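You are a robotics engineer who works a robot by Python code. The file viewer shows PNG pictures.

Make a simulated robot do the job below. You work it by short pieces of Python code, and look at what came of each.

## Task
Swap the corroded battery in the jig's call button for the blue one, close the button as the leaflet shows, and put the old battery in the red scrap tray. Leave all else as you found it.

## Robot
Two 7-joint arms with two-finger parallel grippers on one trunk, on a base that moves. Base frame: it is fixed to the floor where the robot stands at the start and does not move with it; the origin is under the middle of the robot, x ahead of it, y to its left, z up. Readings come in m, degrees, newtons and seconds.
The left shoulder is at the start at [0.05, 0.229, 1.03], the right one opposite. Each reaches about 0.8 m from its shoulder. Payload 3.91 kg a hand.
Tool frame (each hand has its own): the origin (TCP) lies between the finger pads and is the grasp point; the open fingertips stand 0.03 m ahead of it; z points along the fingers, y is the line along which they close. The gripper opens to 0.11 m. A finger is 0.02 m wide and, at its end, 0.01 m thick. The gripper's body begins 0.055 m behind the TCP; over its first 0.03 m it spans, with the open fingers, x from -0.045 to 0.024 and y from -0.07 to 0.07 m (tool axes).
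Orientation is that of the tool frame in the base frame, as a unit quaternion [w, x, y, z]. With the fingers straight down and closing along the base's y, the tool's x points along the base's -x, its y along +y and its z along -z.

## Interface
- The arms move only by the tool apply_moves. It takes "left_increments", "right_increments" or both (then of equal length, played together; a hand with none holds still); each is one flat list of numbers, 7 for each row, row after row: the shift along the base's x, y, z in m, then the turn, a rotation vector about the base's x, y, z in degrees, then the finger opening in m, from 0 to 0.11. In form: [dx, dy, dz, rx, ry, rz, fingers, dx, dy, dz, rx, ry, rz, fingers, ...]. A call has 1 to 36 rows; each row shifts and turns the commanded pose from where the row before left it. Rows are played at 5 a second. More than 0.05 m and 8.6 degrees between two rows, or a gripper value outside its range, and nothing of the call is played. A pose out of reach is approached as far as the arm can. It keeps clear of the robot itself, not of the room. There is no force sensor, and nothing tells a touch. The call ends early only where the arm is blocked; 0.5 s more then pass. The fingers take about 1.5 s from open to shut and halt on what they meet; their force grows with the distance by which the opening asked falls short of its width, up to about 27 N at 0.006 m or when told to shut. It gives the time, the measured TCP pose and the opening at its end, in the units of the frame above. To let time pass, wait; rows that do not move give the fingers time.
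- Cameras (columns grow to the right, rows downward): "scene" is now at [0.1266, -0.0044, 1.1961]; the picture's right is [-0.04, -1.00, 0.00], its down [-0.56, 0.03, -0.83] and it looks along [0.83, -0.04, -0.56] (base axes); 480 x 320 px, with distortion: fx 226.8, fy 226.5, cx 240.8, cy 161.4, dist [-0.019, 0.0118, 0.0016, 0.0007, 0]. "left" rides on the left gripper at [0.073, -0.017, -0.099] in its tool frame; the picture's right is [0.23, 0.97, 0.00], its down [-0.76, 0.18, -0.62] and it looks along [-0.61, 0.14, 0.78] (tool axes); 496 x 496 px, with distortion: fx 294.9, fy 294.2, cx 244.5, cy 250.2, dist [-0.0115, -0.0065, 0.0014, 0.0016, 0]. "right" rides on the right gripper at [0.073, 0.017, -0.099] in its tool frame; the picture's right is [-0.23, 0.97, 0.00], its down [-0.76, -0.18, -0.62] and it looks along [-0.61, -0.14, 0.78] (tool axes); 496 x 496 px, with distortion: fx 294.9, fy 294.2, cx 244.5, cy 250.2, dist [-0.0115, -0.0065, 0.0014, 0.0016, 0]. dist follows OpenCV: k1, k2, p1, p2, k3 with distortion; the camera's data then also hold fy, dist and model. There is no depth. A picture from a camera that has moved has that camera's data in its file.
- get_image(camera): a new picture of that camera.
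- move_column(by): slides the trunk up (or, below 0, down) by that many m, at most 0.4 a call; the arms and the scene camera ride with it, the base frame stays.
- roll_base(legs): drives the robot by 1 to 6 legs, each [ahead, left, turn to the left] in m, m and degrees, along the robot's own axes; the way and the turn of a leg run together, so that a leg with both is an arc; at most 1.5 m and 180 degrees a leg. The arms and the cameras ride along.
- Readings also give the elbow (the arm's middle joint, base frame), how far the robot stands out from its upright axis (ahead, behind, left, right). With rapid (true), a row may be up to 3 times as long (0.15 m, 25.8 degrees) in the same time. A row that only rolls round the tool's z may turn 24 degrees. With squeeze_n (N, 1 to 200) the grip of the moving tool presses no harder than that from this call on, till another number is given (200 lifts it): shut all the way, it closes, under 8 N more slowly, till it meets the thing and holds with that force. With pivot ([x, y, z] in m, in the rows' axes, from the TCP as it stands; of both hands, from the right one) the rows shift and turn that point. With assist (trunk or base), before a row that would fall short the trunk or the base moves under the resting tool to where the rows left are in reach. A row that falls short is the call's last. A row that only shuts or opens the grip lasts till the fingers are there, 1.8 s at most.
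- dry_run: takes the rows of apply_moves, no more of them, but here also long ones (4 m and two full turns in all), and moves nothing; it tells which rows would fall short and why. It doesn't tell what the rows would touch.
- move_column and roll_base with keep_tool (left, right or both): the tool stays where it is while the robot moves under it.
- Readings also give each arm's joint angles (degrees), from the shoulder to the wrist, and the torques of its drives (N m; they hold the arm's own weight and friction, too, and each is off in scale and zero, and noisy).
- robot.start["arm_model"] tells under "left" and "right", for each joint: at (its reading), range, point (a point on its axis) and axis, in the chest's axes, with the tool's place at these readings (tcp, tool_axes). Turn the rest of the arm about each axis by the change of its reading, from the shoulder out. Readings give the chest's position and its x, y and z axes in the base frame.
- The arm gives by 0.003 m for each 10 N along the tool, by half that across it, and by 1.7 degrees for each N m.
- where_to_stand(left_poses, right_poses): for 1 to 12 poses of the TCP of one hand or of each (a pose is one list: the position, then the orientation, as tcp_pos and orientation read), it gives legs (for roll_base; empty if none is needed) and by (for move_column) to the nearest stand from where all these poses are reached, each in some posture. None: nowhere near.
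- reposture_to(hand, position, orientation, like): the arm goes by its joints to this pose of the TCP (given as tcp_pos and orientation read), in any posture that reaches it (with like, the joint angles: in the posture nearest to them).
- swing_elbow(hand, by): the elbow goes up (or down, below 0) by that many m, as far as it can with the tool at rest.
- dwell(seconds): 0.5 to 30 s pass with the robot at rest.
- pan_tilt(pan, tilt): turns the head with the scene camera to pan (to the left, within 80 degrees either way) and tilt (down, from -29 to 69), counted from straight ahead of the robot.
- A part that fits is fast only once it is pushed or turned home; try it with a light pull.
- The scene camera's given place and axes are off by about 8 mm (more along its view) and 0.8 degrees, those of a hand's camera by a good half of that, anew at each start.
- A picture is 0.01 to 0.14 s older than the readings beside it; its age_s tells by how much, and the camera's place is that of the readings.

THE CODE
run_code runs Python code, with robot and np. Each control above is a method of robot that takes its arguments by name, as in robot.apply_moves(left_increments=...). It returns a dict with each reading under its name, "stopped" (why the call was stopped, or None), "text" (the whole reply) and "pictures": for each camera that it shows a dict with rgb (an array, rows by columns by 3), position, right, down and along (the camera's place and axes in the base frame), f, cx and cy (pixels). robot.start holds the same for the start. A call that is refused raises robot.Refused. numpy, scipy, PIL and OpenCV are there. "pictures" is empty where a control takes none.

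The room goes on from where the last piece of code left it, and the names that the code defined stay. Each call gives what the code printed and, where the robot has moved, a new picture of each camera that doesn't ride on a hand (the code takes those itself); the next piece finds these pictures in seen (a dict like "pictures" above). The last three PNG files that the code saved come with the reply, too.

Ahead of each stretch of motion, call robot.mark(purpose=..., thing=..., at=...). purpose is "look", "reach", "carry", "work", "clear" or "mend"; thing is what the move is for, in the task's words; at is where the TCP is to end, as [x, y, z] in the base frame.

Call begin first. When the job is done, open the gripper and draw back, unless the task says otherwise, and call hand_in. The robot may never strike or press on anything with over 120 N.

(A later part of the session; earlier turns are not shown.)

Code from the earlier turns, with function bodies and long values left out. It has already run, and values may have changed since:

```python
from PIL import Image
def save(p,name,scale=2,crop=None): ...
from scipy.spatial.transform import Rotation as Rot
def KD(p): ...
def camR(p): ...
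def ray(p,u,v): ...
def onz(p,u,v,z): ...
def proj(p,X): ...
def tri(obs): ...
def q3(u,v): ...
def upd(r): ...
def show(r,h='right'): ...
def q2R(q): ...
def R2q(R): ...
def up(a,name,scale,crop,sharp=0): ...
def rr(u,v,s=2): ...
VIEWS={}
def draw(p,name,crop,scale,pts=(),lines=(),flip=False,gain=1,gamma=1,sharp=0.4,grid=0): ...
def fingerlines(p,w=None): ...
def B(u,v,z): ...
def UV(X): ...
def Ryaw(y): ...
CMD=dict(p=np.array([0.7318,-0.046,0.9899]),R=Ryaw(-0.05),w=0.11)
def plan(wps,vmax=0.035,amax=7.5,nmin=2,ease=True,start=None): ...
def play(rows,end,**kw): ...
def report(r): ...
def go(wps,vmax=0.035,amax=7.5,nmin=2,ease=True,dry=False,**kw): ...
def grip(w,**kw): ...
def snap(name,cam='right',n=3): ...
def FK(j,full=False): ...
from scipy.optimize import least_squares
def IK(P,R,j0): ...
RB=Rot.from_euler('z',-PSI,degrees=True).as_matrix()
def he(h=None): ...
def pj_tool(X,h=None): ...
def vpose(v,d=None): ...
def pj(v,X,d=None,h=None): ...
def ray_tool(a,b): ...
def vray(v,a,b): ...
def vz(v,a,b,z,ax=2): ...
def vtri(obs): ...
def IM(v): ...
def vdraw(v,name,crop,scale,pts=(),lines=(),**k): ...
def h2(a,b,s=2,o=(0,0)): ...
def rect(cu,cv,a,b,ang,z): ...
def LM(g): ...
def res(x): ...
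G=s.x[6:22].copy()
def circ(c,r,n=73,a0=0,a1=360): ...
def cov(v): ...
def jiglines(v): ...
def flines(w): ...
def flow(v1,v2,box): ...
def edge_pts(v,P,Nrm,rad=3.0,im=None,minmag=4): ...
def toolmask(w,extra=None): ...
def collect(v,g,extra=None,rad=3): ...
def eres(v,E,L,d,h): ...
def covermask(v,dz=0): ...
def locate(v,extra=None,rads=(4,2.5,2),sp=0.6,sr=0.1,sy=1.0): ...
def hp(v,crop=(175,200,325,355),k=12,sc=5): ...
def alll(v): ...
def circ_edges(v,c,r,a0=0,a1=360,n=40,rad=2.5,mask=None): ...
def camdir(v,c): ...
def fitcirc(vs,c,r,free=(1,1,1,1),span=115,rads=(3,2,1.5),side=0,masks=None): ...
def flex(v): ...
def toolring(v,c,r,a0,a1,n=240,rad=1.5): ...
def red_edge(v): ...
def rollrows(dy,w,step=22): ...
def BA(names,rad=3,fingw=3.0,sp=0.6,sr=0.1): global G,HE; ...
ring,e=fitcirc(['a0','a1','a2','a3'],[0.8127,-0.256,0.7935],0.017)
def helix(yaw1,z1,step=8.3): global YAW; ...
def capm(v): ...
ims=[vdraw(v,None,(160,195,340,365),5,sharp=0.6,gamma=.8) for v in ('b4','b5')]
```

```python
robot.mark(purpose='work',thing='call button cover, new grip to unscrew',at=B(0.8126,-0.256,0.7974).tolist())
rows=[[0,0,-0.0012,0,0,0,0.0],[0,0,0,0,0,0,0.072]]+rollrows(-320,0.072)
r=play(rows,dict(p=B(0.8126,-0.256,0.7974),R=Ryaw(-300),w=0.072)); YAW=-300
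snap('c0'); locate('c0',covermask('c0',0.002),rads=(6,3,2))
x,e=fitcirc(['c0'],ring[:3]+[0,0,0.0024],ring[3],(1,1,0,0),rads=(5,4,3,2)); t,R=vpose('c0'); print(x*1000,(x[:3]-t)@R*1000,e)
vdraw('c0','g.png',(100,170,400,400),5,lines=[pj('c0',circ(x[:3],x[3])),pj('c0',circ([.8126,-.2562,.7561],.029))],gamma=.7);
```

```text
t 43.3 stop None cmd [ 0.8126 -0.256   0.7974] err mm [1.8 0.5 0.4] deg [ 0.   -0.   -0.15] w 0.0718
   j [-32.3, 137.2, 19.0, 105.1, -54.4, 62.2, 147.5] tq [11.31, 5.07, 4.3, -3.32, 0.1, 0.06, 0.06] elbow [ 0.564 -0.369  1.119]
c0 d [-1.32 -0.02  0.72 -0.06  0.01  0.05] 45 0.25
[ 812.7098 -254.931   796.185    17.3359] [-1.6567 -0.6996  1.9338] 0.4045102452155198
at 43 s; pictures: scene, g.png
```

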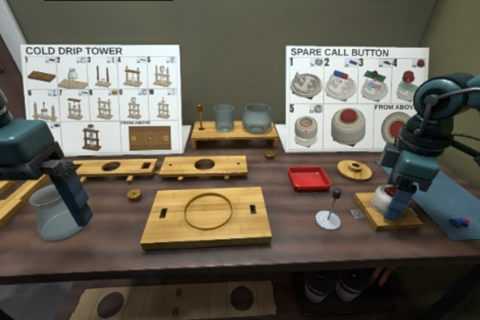

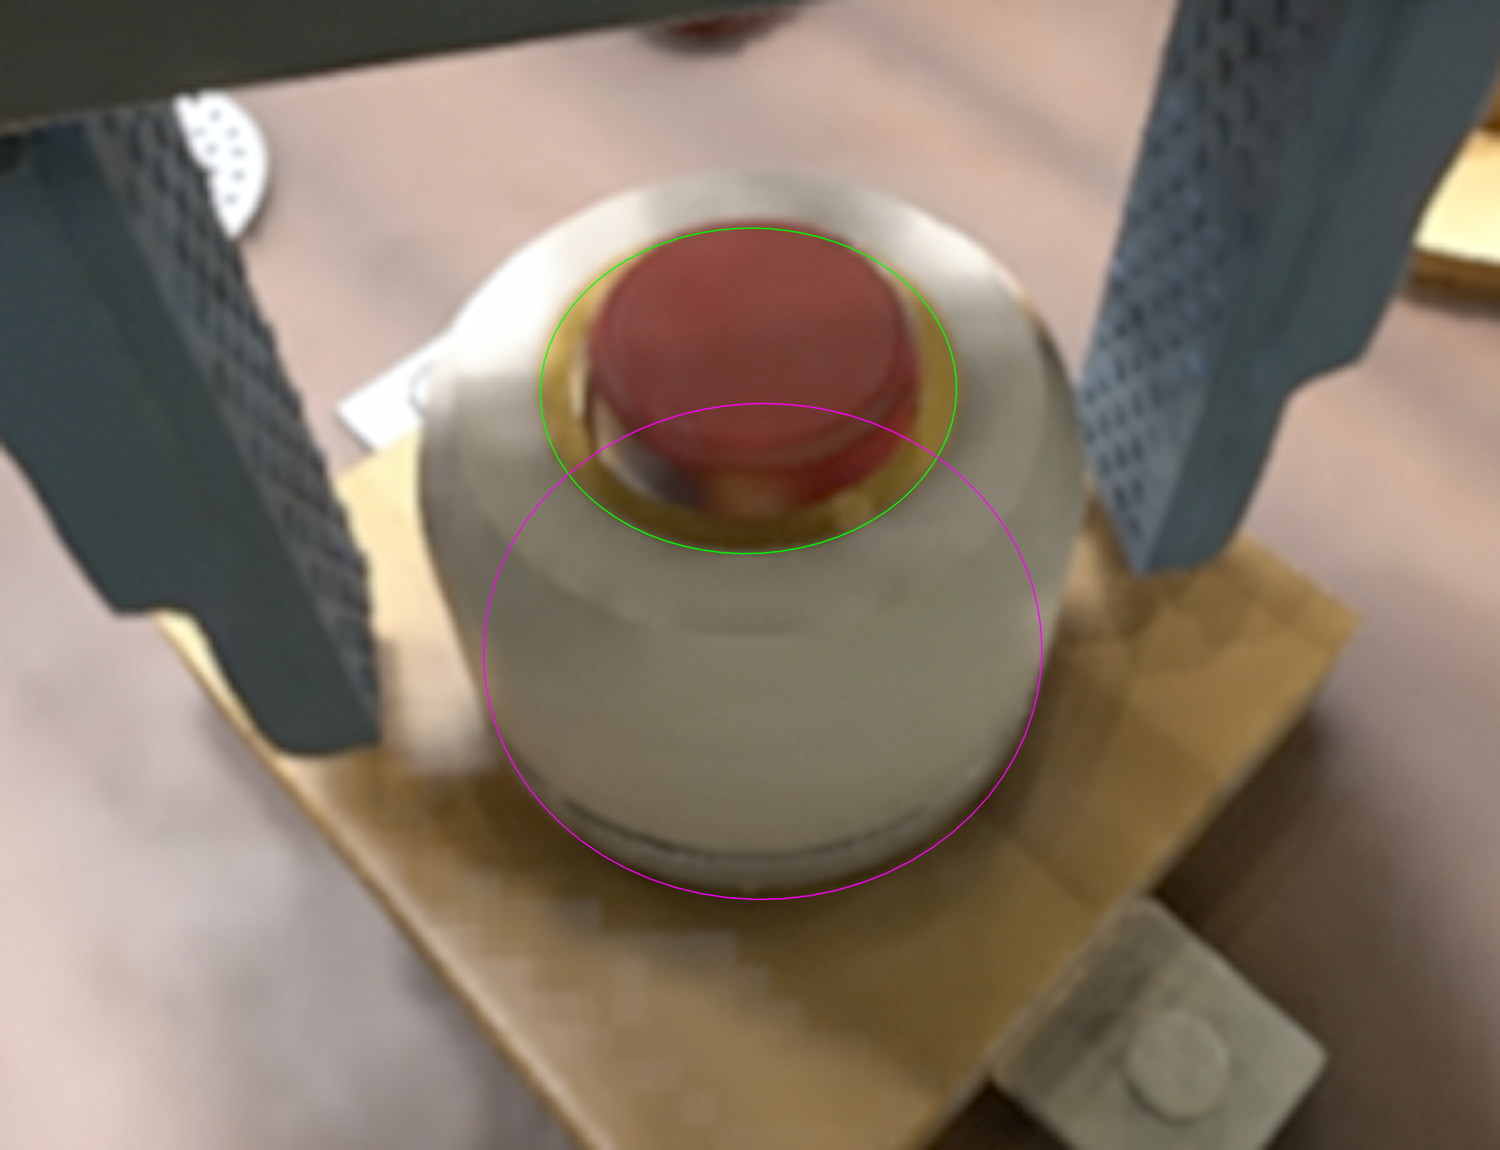

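```python
def helix(yaw1,z1,step=8.3,uv=None):
    global YAW
    dy=yaw1-YAW; n=int(np.ceil(abs(dy)/step))+1; wt=np.ones(n); wt[0]=wt[-1]=.5; wt/=wt.sum()
    p=CMD['p'].copy() if uv is None else B(*uv,0); p[2]=z1; dp=p-CMD['p']; YAW=yaw1
    return play([[*(dp*k),0,0,dy*k,CMD['w']] for k in wt],dict(p=p,R=Ryaw(yaw1)))
robot.mark(purpose='work',thing='call button cover, unscrew',at=B(0.8126,-0.256,0.80).tolist())
p1=B(0.8132,-0.2549,0.7972)
r=play([[*(p1-CMD['p']),0,0,0,0.068],[0,0,0,0,0,0,0]],dict(p=p1,w=0.0)); snap('c1')
r=helix(-90,0.8000,uv=(0.8126,-0.2562)); snap('c2'); locate('c2',covermask('c2',0.004),rads=(6,3,2)); flex('c2')
capm('c1');capm('c2')
ims=[vdraw(v,None,(160,195,340,365),5,sharp=0.6,gamma=.8) for v in ('c1','c2')]
Image.fromarray(np.hstack(ims)).save('f.png')
```

```text
t 44.4 stop None cmd [ 0.8132 -0.2549  0.7972] err mm [ 0.5 -1.7  0.5] deg [ 0.   -0.   -0.15] w 0.0573
   j [-32.4, 137.4, 19.1, 104.9, -54.2, 62.2, 147.5] tq [11.5, 4.95, 4.44, -3.28, 0.05, -0.04, 0.02] elbow [ 0.571 -0.368  1.12 ]
t 50.3 stop None cmd [ 0.8126 -0.2562  0.8   ] err mm [ 1.1 -0.3  0.4] deg [ 0.31 -0.19 -0.06] w 0.0573
   j [-46.3, 122.1, 44.3, 104.8, -70.2, 78.2, -54.1] tq [11.0, 4.65, 4.98, -2.93, -0.76, 0.57, -0.06] elbow [ 0.562 -0.417  1.046]
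c2 d [ 0.3   0.25 -0.23  0.13  0.01  0.19] 71 0.1
   flex: z -0.69 mm, yaw -0.02 deg
c1 cap top 5.90
c2 cap top 7.08
at 50 s; pictures: scene, f.png
```

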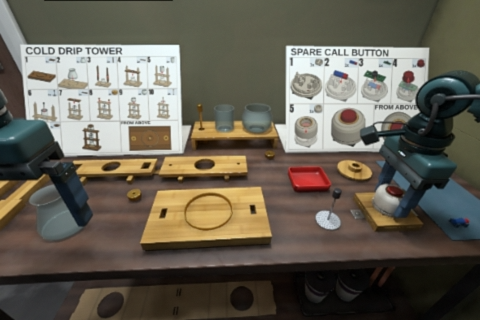

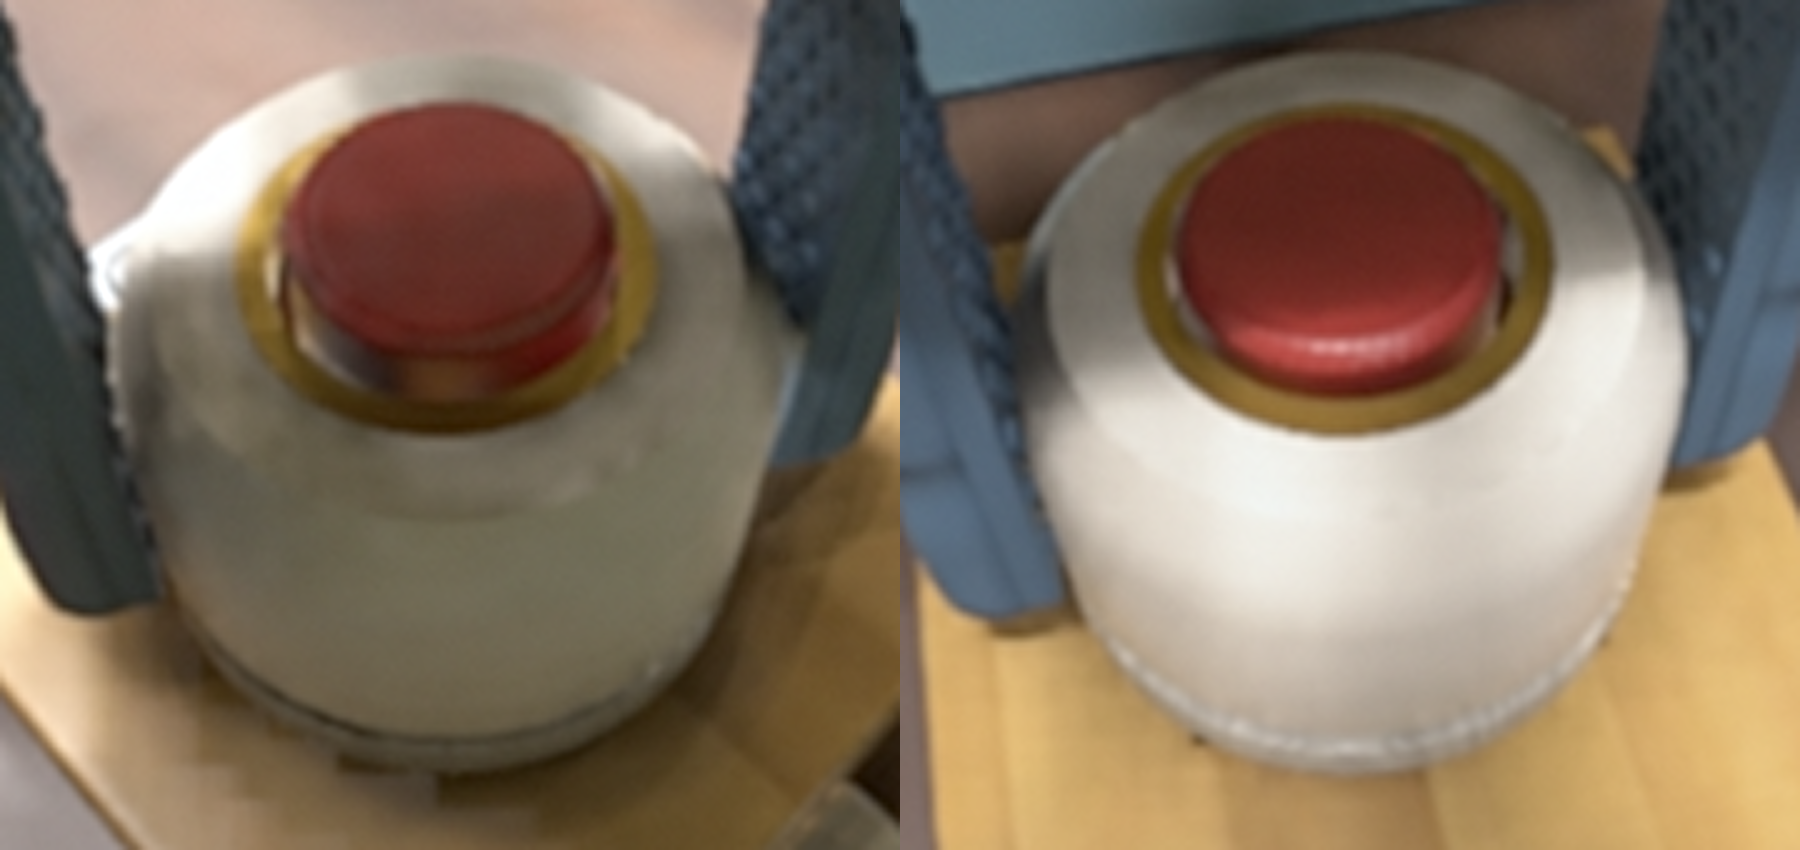

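```python
for v in ['a3','a6','a5','b3','c2']:
    t,R=vpose(v); z0=t[2]-0.0012
    x,e=fitcirc([v],[0.8127,-0.2561,z0],ring[3],(1,1,1,0),rads=(4,3,2),span=125)
    zc={'a3':.7975,'a6':.7975,'a5':.8075,'b3':.7992,'c2':.7992}[v]
    y,e2=fitcirc([v],[0.8127,-0.2561,zc],0.0133,(1,1,1,0),rads=(3,2,1.5),span=80,side=180)
    y2,e2=fitcirc([v],[x[0],x[1],zc],0.0133,(1,0,1,0),rads=(3,2,1.5),span=60,side=180)
    print(v,'ring',(x*1000).round(2),round(e,2),'cap',(y*1000).round(2),(y2*1000).round(2),'diff',round((y2[2]-x[2])*1000,2))
```

```text
a3 ring [ 812.97 -255.58  794.6    17.34] 0.14 cap [ 811.9  -259.59  796.74   13.3 ] [ 812.83 -255.58  800.69   13.3 ] diff 6.09
a6 ring [ 812.67 -255.8   794.87   17.34] 0.14 cap [ 811.75 -260.42  796.38   13.3 ] [ 812.73 -255.8   800.95   13.3 ] diff 6.09
a5 ring [ 812.52 -256.    804.76   17.34] 0.13 cap [ 811.61 -260.72  806.23   13.3 ] [ 812.57 -256.    810.91   13.3 ] diff 6.15
b3 ring [ 812.85 -255.91  798.4    17.34] 0.12 cap [ 812.34 -260.64  798.17   13.3 ] [ 813.08 -255.91  802.96   13.3 ] diff 4.57
c2 ring [ 812.79 -256.27  799.05   17.34] 0.12 cap [ 812.82 -258.52  799.23   13.3 ] [ 813.36 -256.27  801.47   13.3 ] diff 2.42
at 50 s; pictures: none, as the robot has not moved
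```

```python
def ringcap(v,zc):
    t,R=vpose(v); z0=t[2]-0.0008
    x,e=fitcirc([v],[*t[:2],z0],ring[3],(1,1,1,0),rads=(4,3,2),span=125)
    print(v,'ring',(x*1000).round(2),round(e,2),'tool',((x[:3]-t)@R*1000).round(2))
r=helix(18,0.8018); snap('c3'); locate('c3',covermask('c3',0.006),rads=(6,3,2)); flex('c3')
ims=[vdraw(v,None,(160,195,340,365),5,sharp=0.6,gamma=.8) for v in ('b5','c3')]
Image.fromarray(np.hstack(ims)).save('f.png')
```

```text
t 53.7 stop None cmd [ 0.8126 -0.2562  0.8018] err mm [ 0.9 -0.7  0.6] deg [0.21 0.36 0.15] w 0.0573
   j [-49.3, 120.7, 48.9, 104.6, -72.0, 81.1, -161.8] tq [10.46, 3.93, 5.71, -2.52, -0.04, 0.07, -0.02] elbow [ 0.568 -0.419  1.035]
c3 d [-0.88 -1.39  0.17  0.01  0.03  0.08] 60 0.16
   flex: z -0.41 mm, yaw -0.54 deg
at 54 s; pictures: scene, f.png
```

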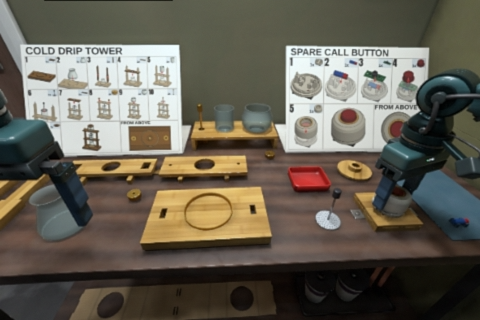

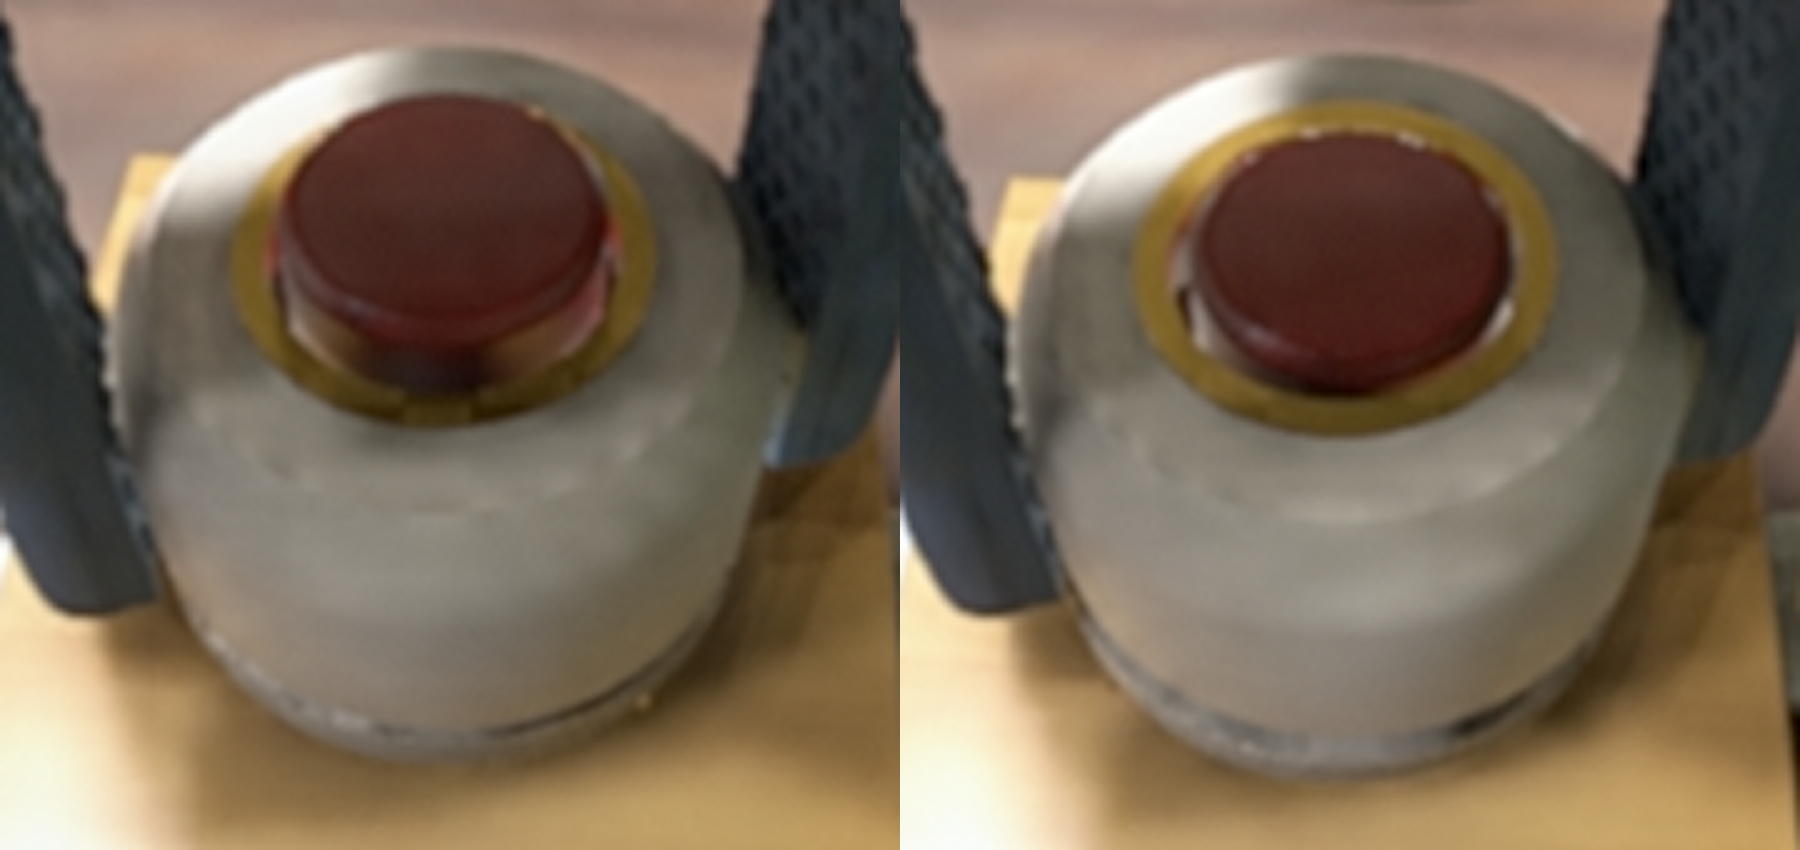

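```python
robot.mark(purpose='carry',thing='call button cover, to the mat',at=B(0.945,-0.42,0.777).tolist())
r=go([(B(0.8126,-0.2562,0.814),None,None)],vmax=0.004); snap('c4'); locate('c4',covermask('c4',0.018),rads=(6,3,2)); flex('c4')
S=snap('s4','scene')
a=vdraw('c4',None,(150,195,350,385),5,sharp=0.6,gamma=.8); b=draw(S,None,(360,160,440,236),12.5)
Image.fromarray(np.hstack([a,b])).save('f.png')
```

```text
t 55.1 stop None cmd [ 0.8126 -0.2562  0.814 ] err mm [ 1.5 -0.4 -1. ] deg [0.21 0.24 0.04] w 0.0573
   j [-48.2, 121.1, 49.3, 103.7, -70.8, 82.4, -162.2] tq [10.52, 4.7, 5.63, -2.01, -0.01, 0.02, 0.04] elbow [ 0.564 -0.42   1.039]
c4 d [ 0.53 -1.39 -0.38  0.04 -0.01  0.38] 67 0.23
   flex: z -0.24 mm, yaw -0.07 deg
at 55 s; pictures: scene, f.png
```

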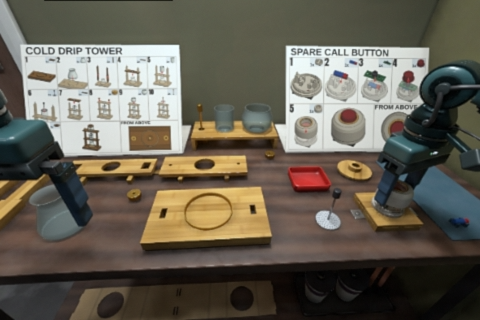

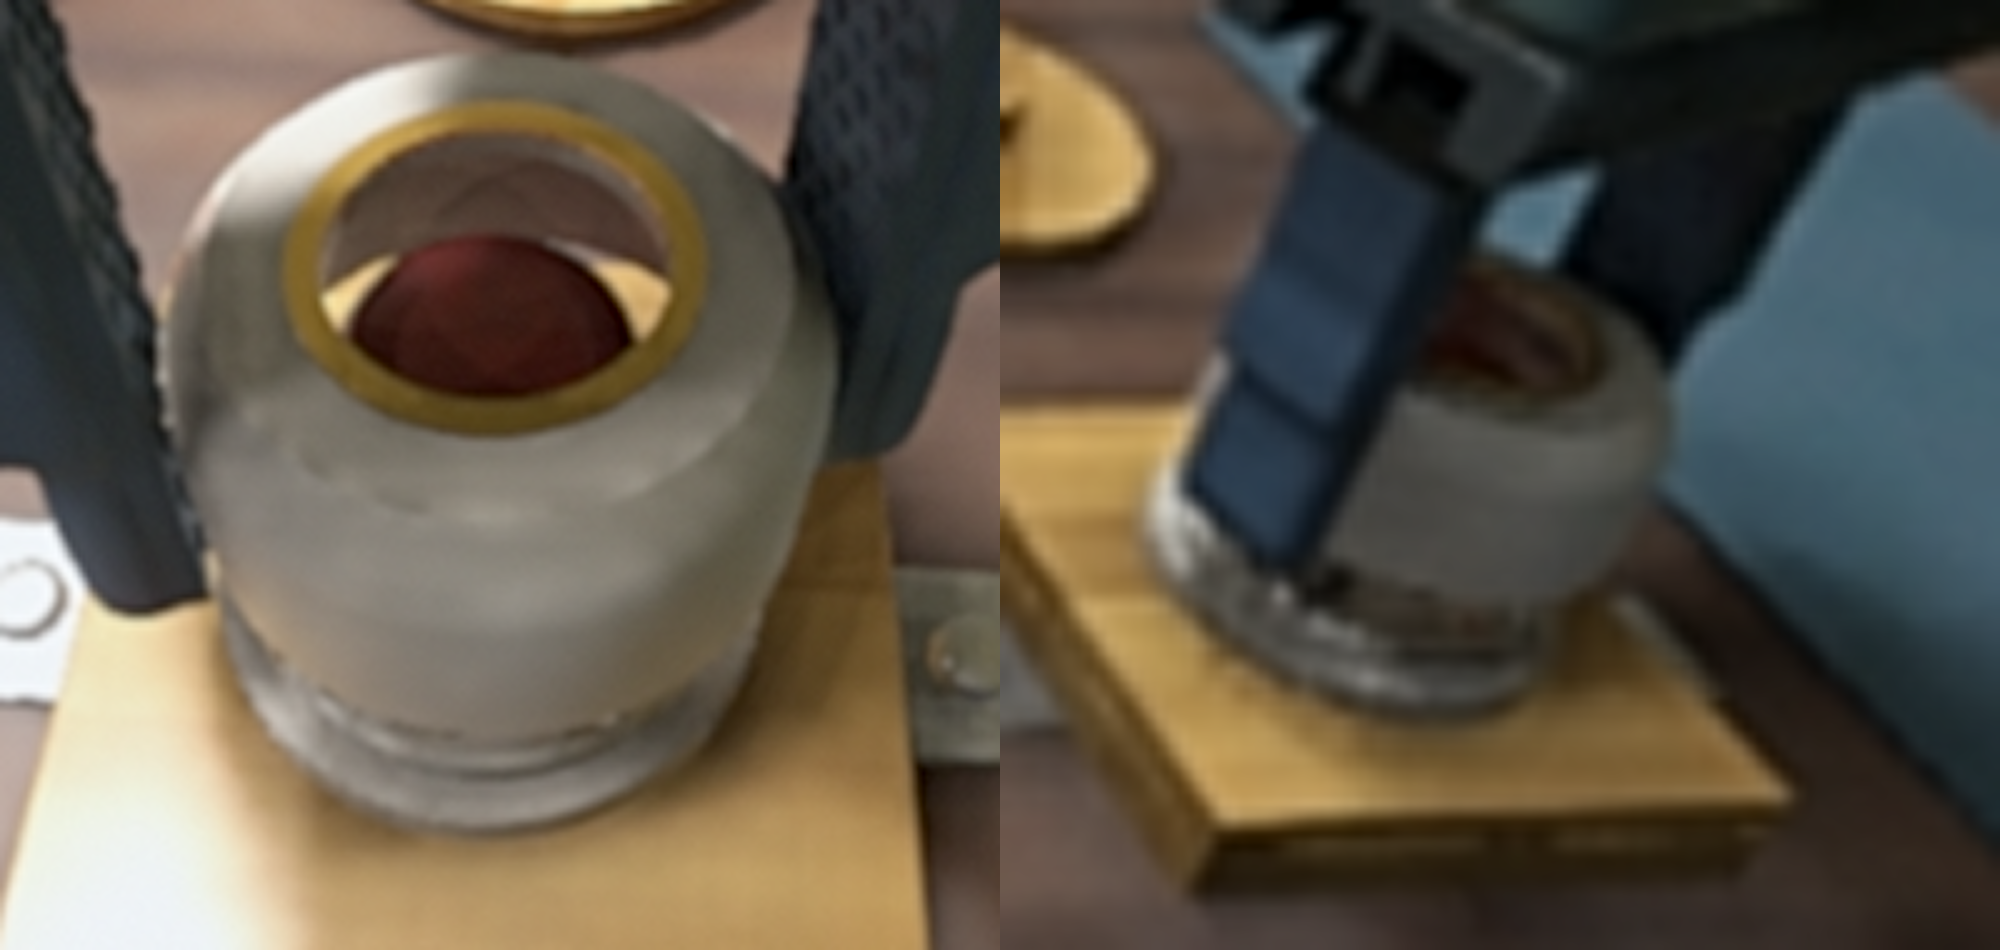

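```python
o,d=ray_tool(249,195+738/5-.4)
for r_ in(0.0285,0.029,0.0295):
    tt=(r_-0.0002-o[0])/d[0]; print(r_,o+tt*d)
print('table edge',vz('a0',*h2(985,560),0.74),vz('a0',*h2(865,420),0.74),vz('a2',*h2(612,330),0.74))
print('batt',vtri([('a0',*h2(800,581)),('a1',*h2(874,488)),('a2',*h2(533,411))]))
print(LM(G))
go([(B(0.8126,-0.2562,0.852),None,None),(B(0.88,-0.34,0.852),Ryaw(-40),None),(B(0.94,-0.41,0.81),Ryaw(-90),None),(B(0.94,-0.41,0.772),None,None)],dry=True)
```

```text
0.0285 [0.0283 0.0071 0.0302]
0.029 [0.0288 0.0072 0.0288]
0.0295 [0.0293 0.0073 0.0275]
table edge [ 0.7654 -0.5247  0.74  ] [ 0.9042 -0.5263  0.74  ] [ 0.7142 -0.4482  0.74  ]
batt (array([ 0.778 , -0.3866,  0.7487]), [array([-0.1,  0.6]), array([ 0.2, -0.6]), array([-0.2,  0. ])])
{'jFL': array([ 0.7672, -0.2116,  0.7561]), 'jFR': array([ 0.7681, -0.3016,  0.7561]), 'jBR': array([ 0.8581, -0.3008,  0.7561]), 'jBL': array([ 0.8573, -0.2108,  0.7561]), 'mFL': array([ 0.7437, -0.3463,  0.7408]), 'mFR': array([ 0.745 , -0.4953,  0.7408]), 'mBR': array([ 1.003 , -0.493 ,  0.7408]), 'mBL': array([ 1.0017, -0.344 ,  0.7408]), 'tF': array([ 0.8007, -0.1897,  0.7397]), 'tB': array([ 0.8234, -0.1895,  0.7397]), 'tF2': array([ 0.8009, -0.2097,  0.7397]), 'tB2': array([ 0.8236, -0.2095,  0.7397])}
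18 every row is in reach
at 55 s; pictures: scene
```

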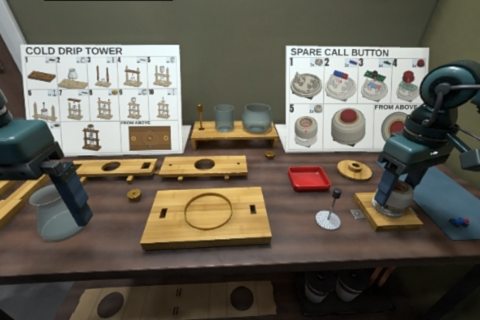

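```python
COV=(0.94,-0.405)
robot.mark(purpose='carry',thing='call button cover, to the mat',at=B(*COV,0.773).tolist())
r=go([(B(0.8126,-0.2562,0.852),None,None),(B(0.88,-0.335,0.852),Ryaw(-45),None),(B(*COV,0.80),Ryaw(-90),None),(B(*COV,0.780),None,None)],vmax=0.025,amax=7.5); YAW=-90
snap('d0')
vdraw('d0','g.png',(0,100,496,496),3,lines=alll('d0')+[pj('d0',circ([*COV,0.7408],0.029))]);
```

```text
t 59.0 stop None cmd [ 0.94  -0.405  0.78 ] err mm [ 1.4 -0.5  0.4] deg [ 0.06 -0.25 -0.13] w 0.0573
   j [-66.9, 136.2, 43.4, 48.8, -57.4, 79.7, -94.8] tq [15.95, 2.65, 3.67, -3.19, -0.06, -0.05, 0.02] elbow [ 0.644 -0.36   1.012]
at 59 s; pictures: scene, g.png
```

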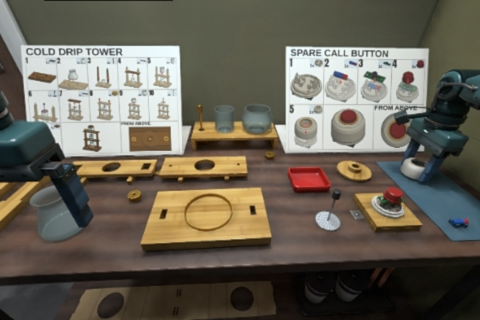

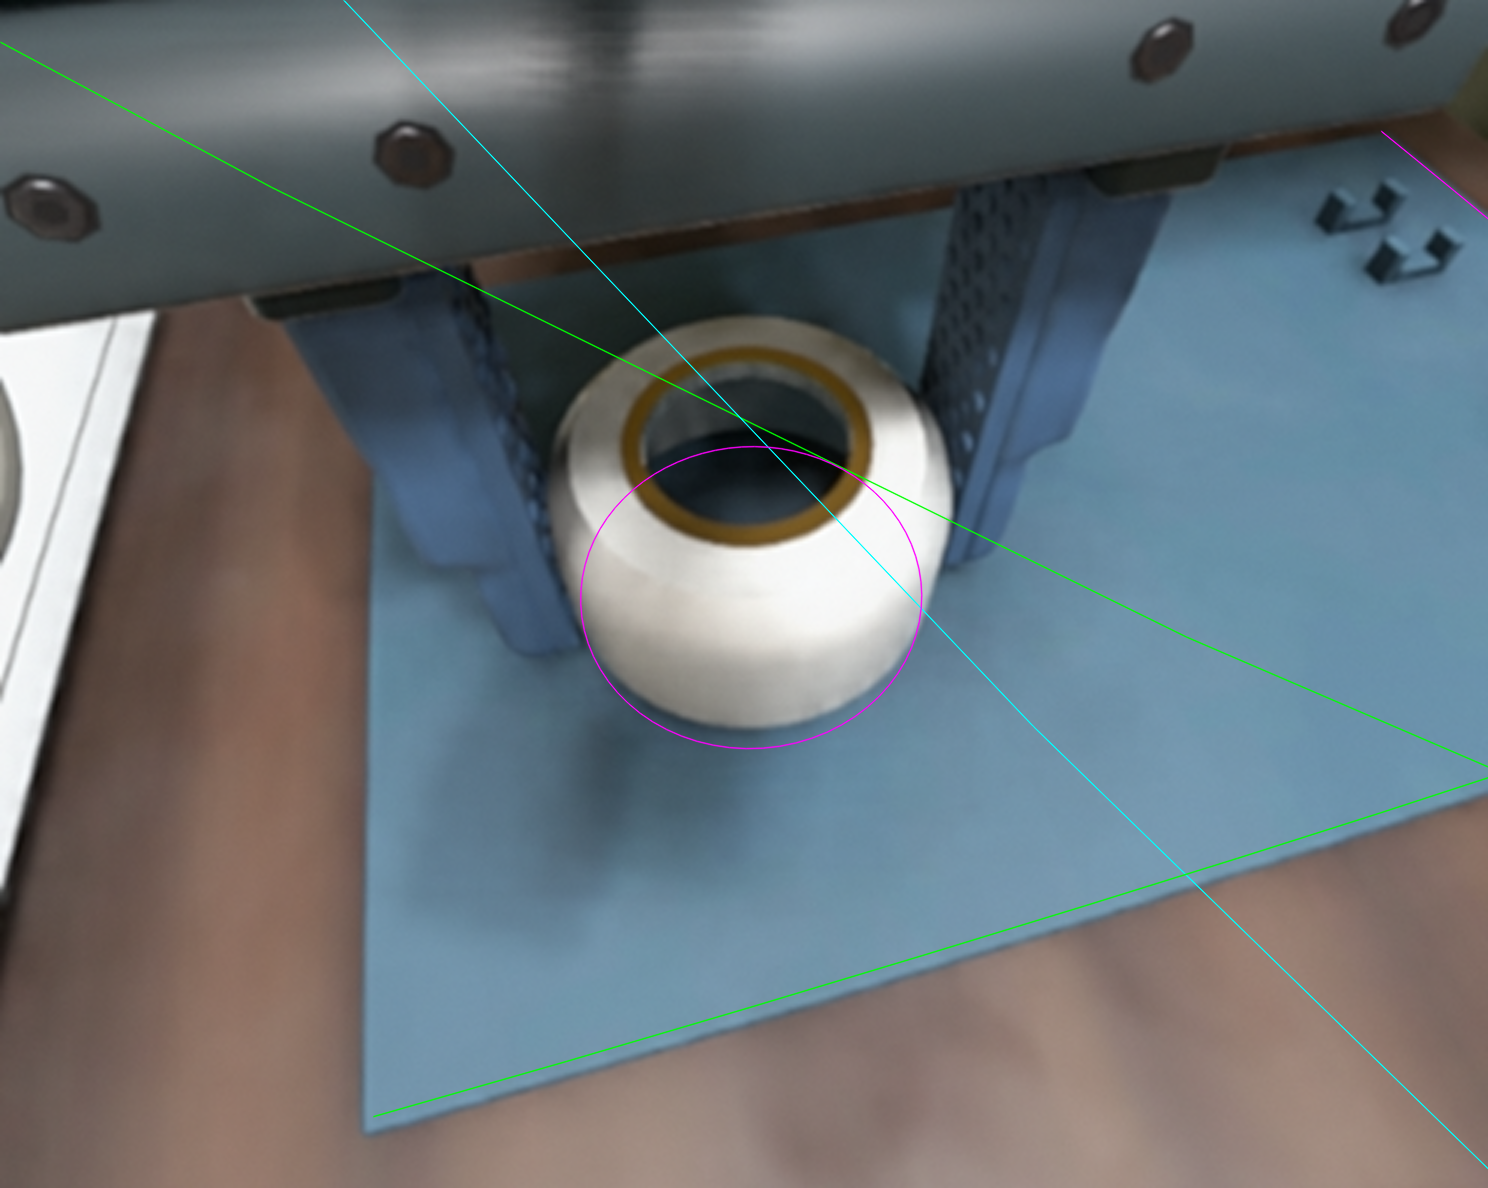

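```python
r=go([(B(*COV,0.7725),None,None)],vmax=0.004); snap('d1')
print(flow('d0','d1',(200,210,300,290)))
for v in('d0','d1'):
    print(v,vz(v,*h2(364,1133,3,(0,100)),0.7408))
a=vdraw('d0',None,(100,200,400,490),3,sharp=.6); b=vdraw('d1',None,(100,200,400,490),3,sharp=.6)
Image.fromarray(np.hstack([a,b])).save('f.png')
print('bg shift near edge',flow('d0','d1',(430,150,490,200)), 'expected',pj('d1',vz('d0',460,178,0.742))-[460,178])
```

```text
t 59.9 stop None cmd [ 0.94   -0.405   0.7725] err mm [ 0.7 -2.2  0.5] deg [-0.01 -0.16 -0.06] w 0.0573
   j [-67.3, 135.9, 43.2, 49.5, -57.4, 78.7, -94.7] tq [14.02, 3.37, 3.53, -3.5, 0.1, 0.02, -0.02] elbow [ 0.643 -0.367  1.013]
(array([ 0.07, -0.07]), 0.997)
d0 [ 1.0027 -0.3425  0.7408]
d1 [ 1.0001 -0.3419  0.7408]
bg shift near edge (array([ 5.18, -8.39]), 0.99) expected [[ 5.8288 -8.7939]]
at 60 s; pictures: scene, f.png
```

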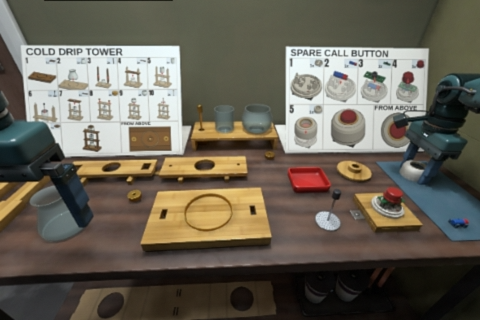

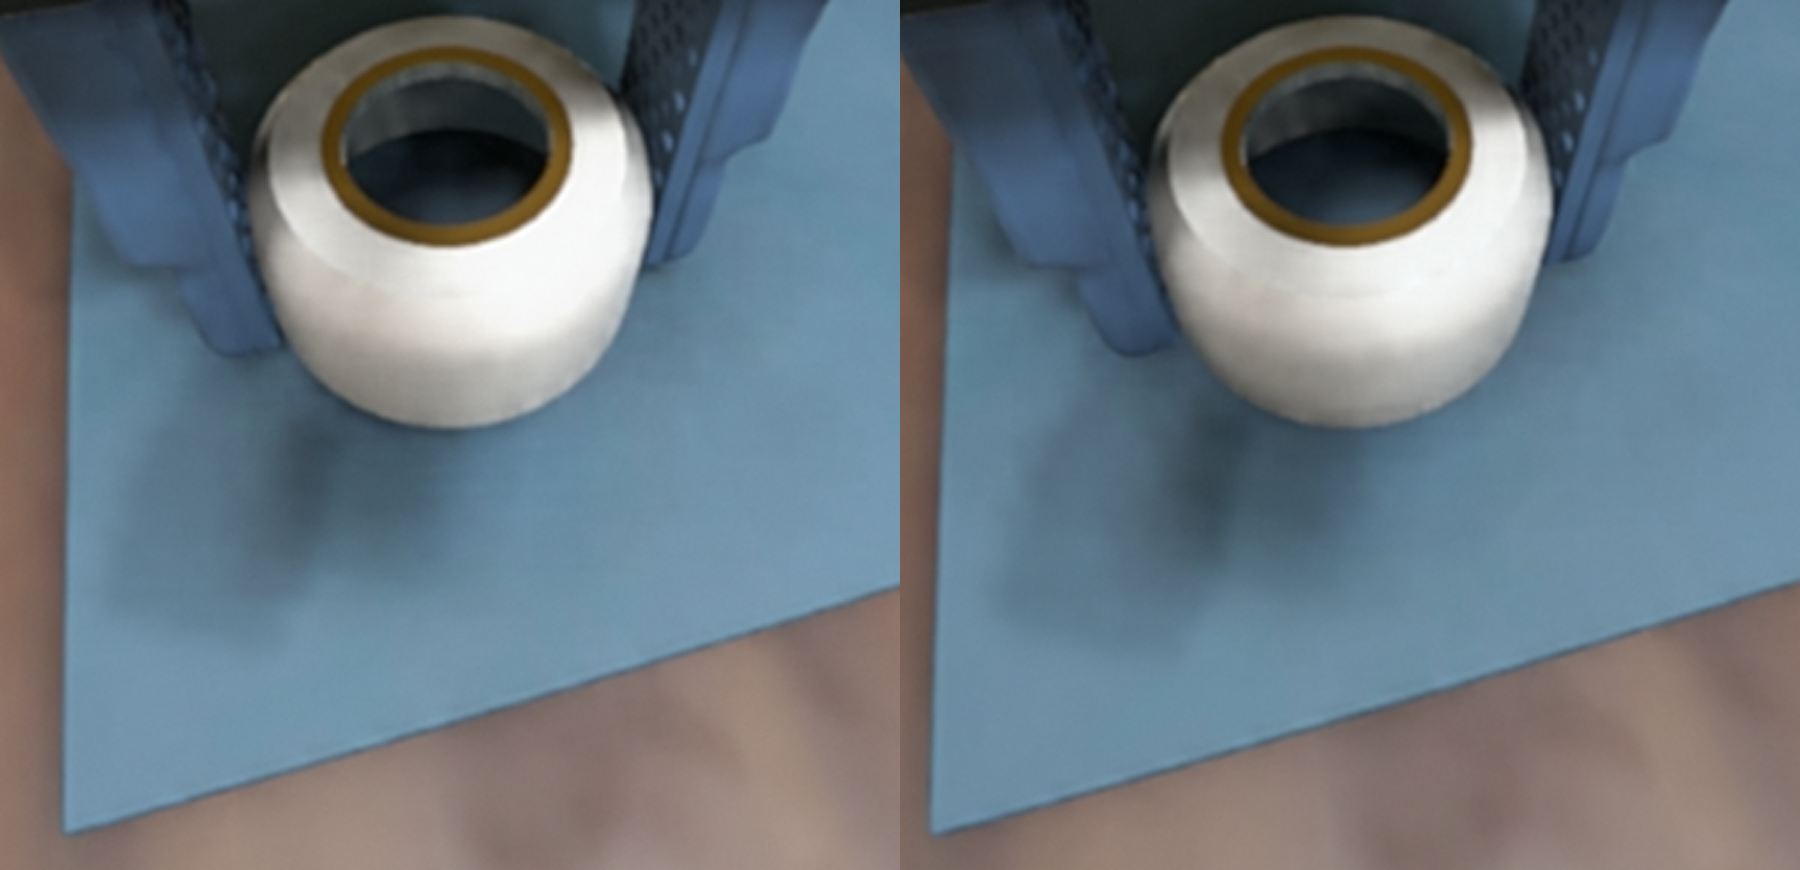

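```python
robot.mark(purpose='clear',thing='call button cover',at=B(*COV,0.82).tolist())
r=grip(0.074); snap('d2'); print(flow('d1','d2',(200,210,300,290)))
robot.mark(purpose='reach',thing='red cap',at=B(0.8126,-0.256,0.84).tolist())
r=go([(B(*COV,0.822),None,None),(B(0.90,-0.36,0.845),None,0.07),(B(0.8126,-0.256,0.842),None,0.05)],vmax=0.032)
def basemask(v,h=0.8): return [pj(v,np.r_[circ([.8126,-.256,.755],.030),circ([.8126,-.256,.763],.030),circ([.8126,-.256,.78],.027),circ([.8126,-.256,h],.016)])]
snap('e0'); locate('e0',basemask('e0'),rads=(5,3,2))
vdraw('e0','g.png',(180,250,330,400),9,sharp=.8);
S=snap('s5','scene'); draw(S,'s.png',(350,130,480,245),10);
```

```text
t 60.7 stop None cmd [ 0.94   -0.405   0.7725] err mm [ 0.7 -2.1  0.5] deg [-0.01 -0.16 -0.06] w 0.0744
   j [-67.4, 136.0, 43.1, 49.4, -57.4, 78.8, -94.7] tq [15.61, 2.56, 3.62, -3.18, 0.0, 0.02, 0.02] elbow [ 0.643 -0.367  1.013]
(array([-0.36,  0.35]), 0.997)
t 63.2 stop None cmd [ 0.8126 -0.256   0.842 ] err mm [ 2.3 -1.7  2. ] deg [-0.01 -0.16 -0.13] w 0.0499
   j [-36.3, 127.1, 36.6, 102.6, -62.6, 78.7, -57.6] tq [11.11, 4.7, 5.15, -2.83, -0.05, -0.04, 0.04] elbow [ 0.556 -0.402  1.082]
e0 d [ 1.61 -1.51  0.45 -0.05 -0.02  0.15] 94 0.1
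at 63 s; pictures: scene, g.png, s.png
```

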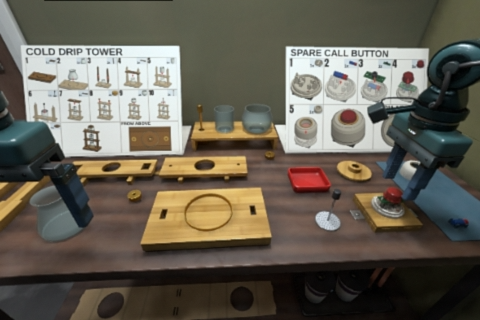

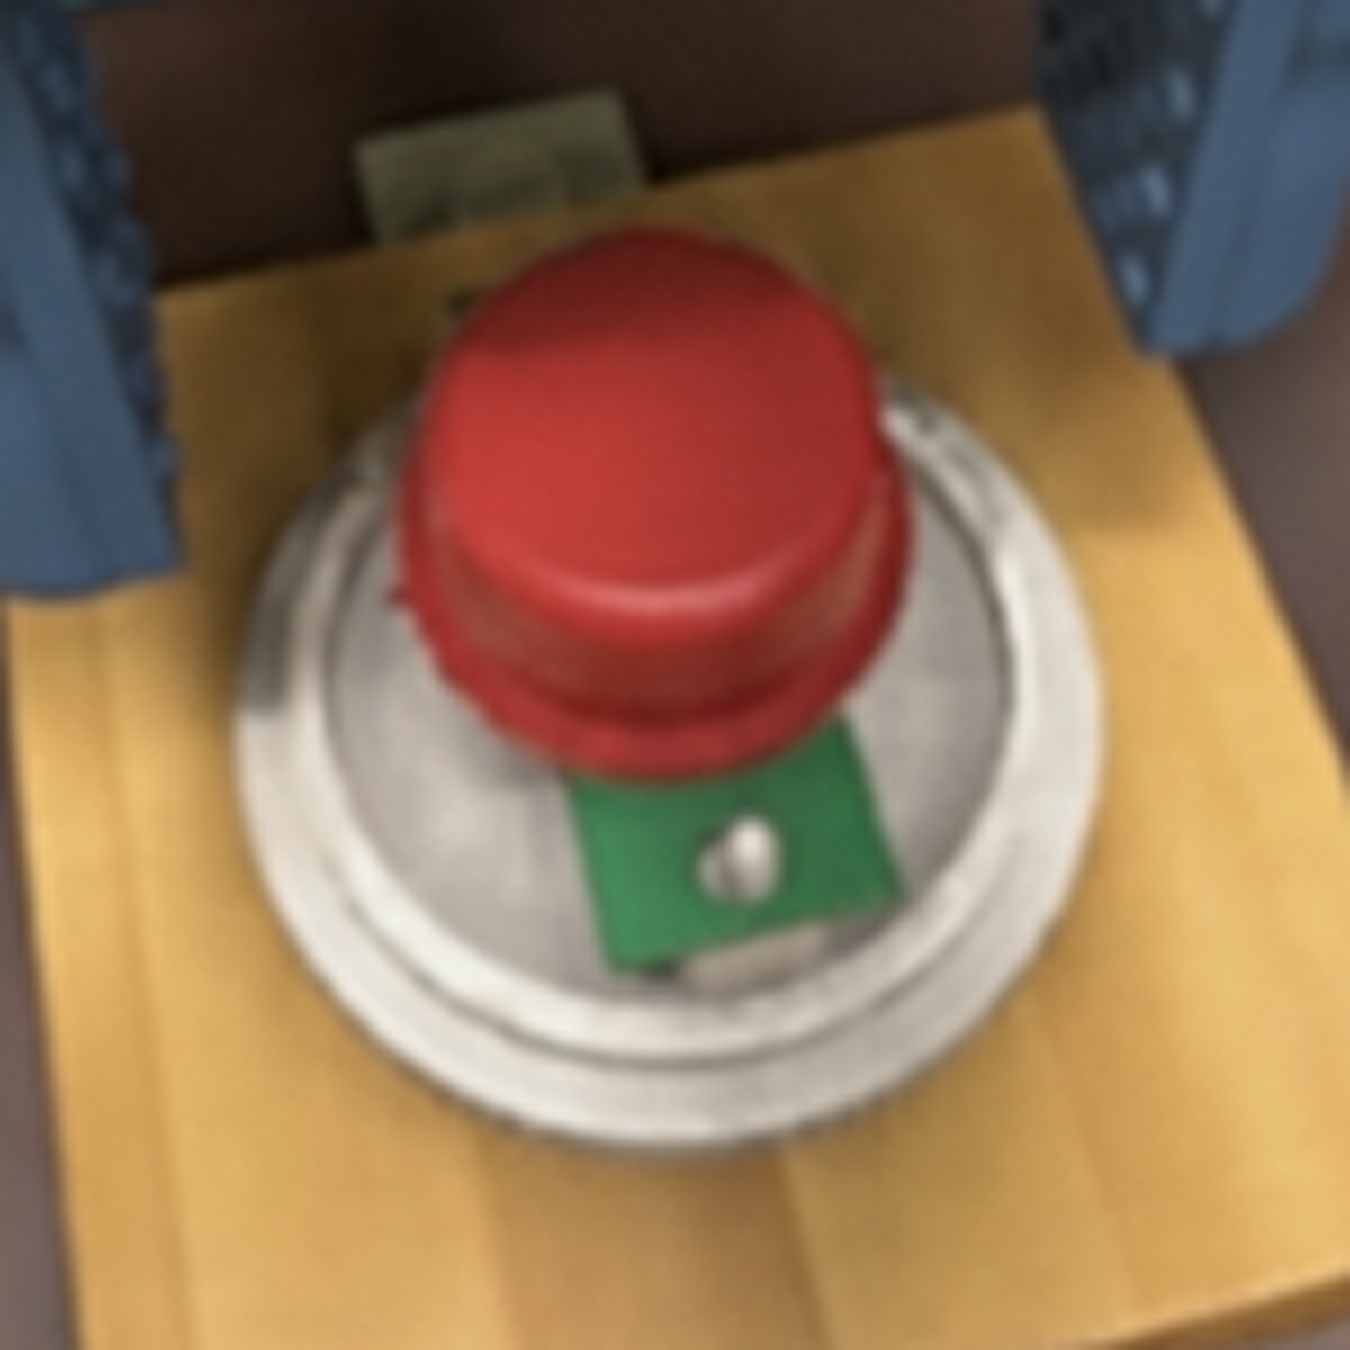

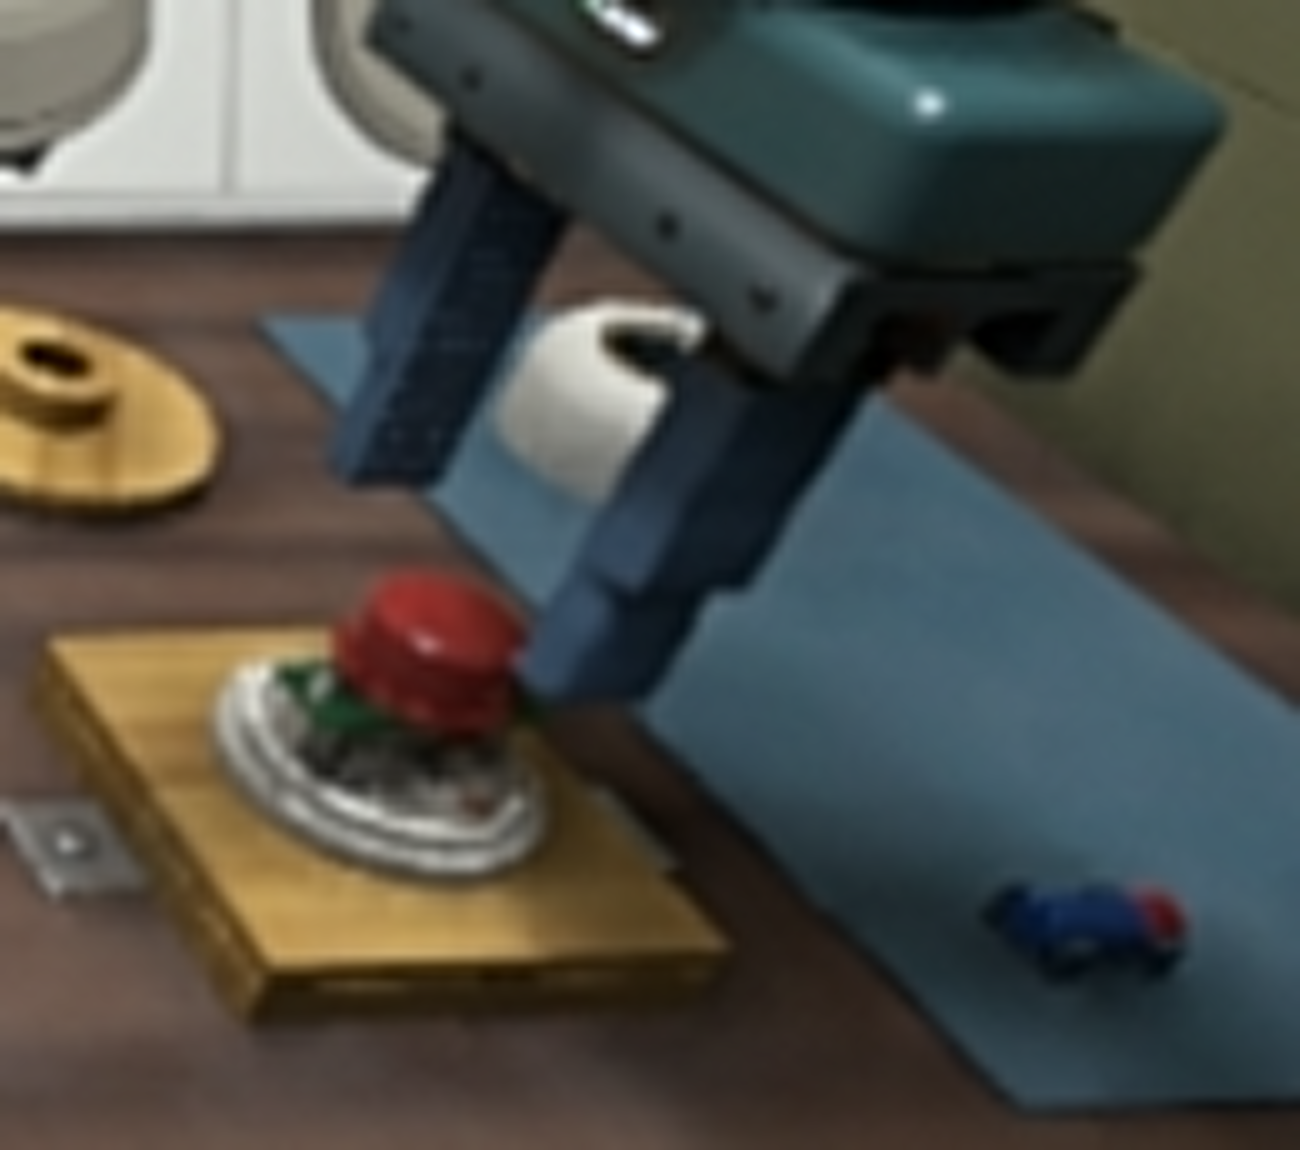

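```python
def rebase(v,rot=False):
    d=VIEWS[v]['d']; CMD['p']=VIEWS[v]['cmd']['p']+RB.T@d[:3]/1000
    if rot: CMD['R']=Rot.from_rotvec(RB.T@np.radians(d[3:]))*VIEWS[v]['cmd']['R']
rebase('e0')
f9=lambda a,b:h2(a,b,9,(180,250))
def cfit(v,pts,z=None,r=None):
    def res(x):
        zz=x[2] if z is None else z; rr_=x[2] if r is None else r
        return [(np.linalg.norm(vz(v,*q,zz)[:2]-x[:2])-rr_)*1000 for q in pts]
    s=least_squares(res,[0.8126,-0.256,0.78 if z is None else 0.02]); return s.x*1000,s.fun.round(2)
print('flange',cfit('e0',[f9(237,740),f9(1104,720),f9(670,1143),f9(360,1020),f9(980,1020),f9(300,540),f9(1000,470)],z=0.7615))
print('capflange',cfit('e0',[f9(398,530),f9(912,530),f9(660,780),f9(470,705),f9(840,715)],z=0.784))
print('captop',cfit('e0',[f9(424,430),f9(884,430),f9(655,226),f9(500,290),f9(810,290),f9(660,625)],z=0.798))
for z in(0.774,0.777,0.78): print(z,vz('e0',*f9(612,972),z),vz('e0',*f9(905,895),z),vz('e0',*f9(740,862),z))
Lr=[pj('e0',circ([.8126,-.2561,z],r)) for z,r in[(0.7615,0.029),(0.784,0.0155),(0.798,0.013),(0.7665,0.0245)]]
vdraw('e0','g.png',(180,250,330,400),9,sharp=.8,lines=Lr);
```

```text
flange (array([ 812.3781, -256.4874,   29.6326]), array([ 0.37,  0.15, -0.18,  0.09, -0.1 , -0.36,  0.02]))
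capflange (array([ 812.8991, -257.9047,   16.177 ]), array([ 0.11, -0.13, -0.05, -0.14,  0.21]))
captop (array([ 812.8645, -258.2236,   13.2262]), array([ 0.29,  0.28,  0.24, -0.31, -0.3 , -0.21]))
0.774 [ 0.8213 -0.2351  0.774 ] [ 0.8028 -0.2353  0.774 ] [ 0.8121 -0.2398  0.774 ]
0.777 [ 0.8215 -0.2342  0.777 ] [ 0.8033 -0.2344  0.777 ] [ 0.8124 -0.2387  0.777 ]
0.78 [ 0.8216 -0.2332  0.78  ] [ 0.8038 -0.2334  0.78  ] [ 0.8128 -0.2377  0.78  ]
at 63 s; pictures: g.png
```

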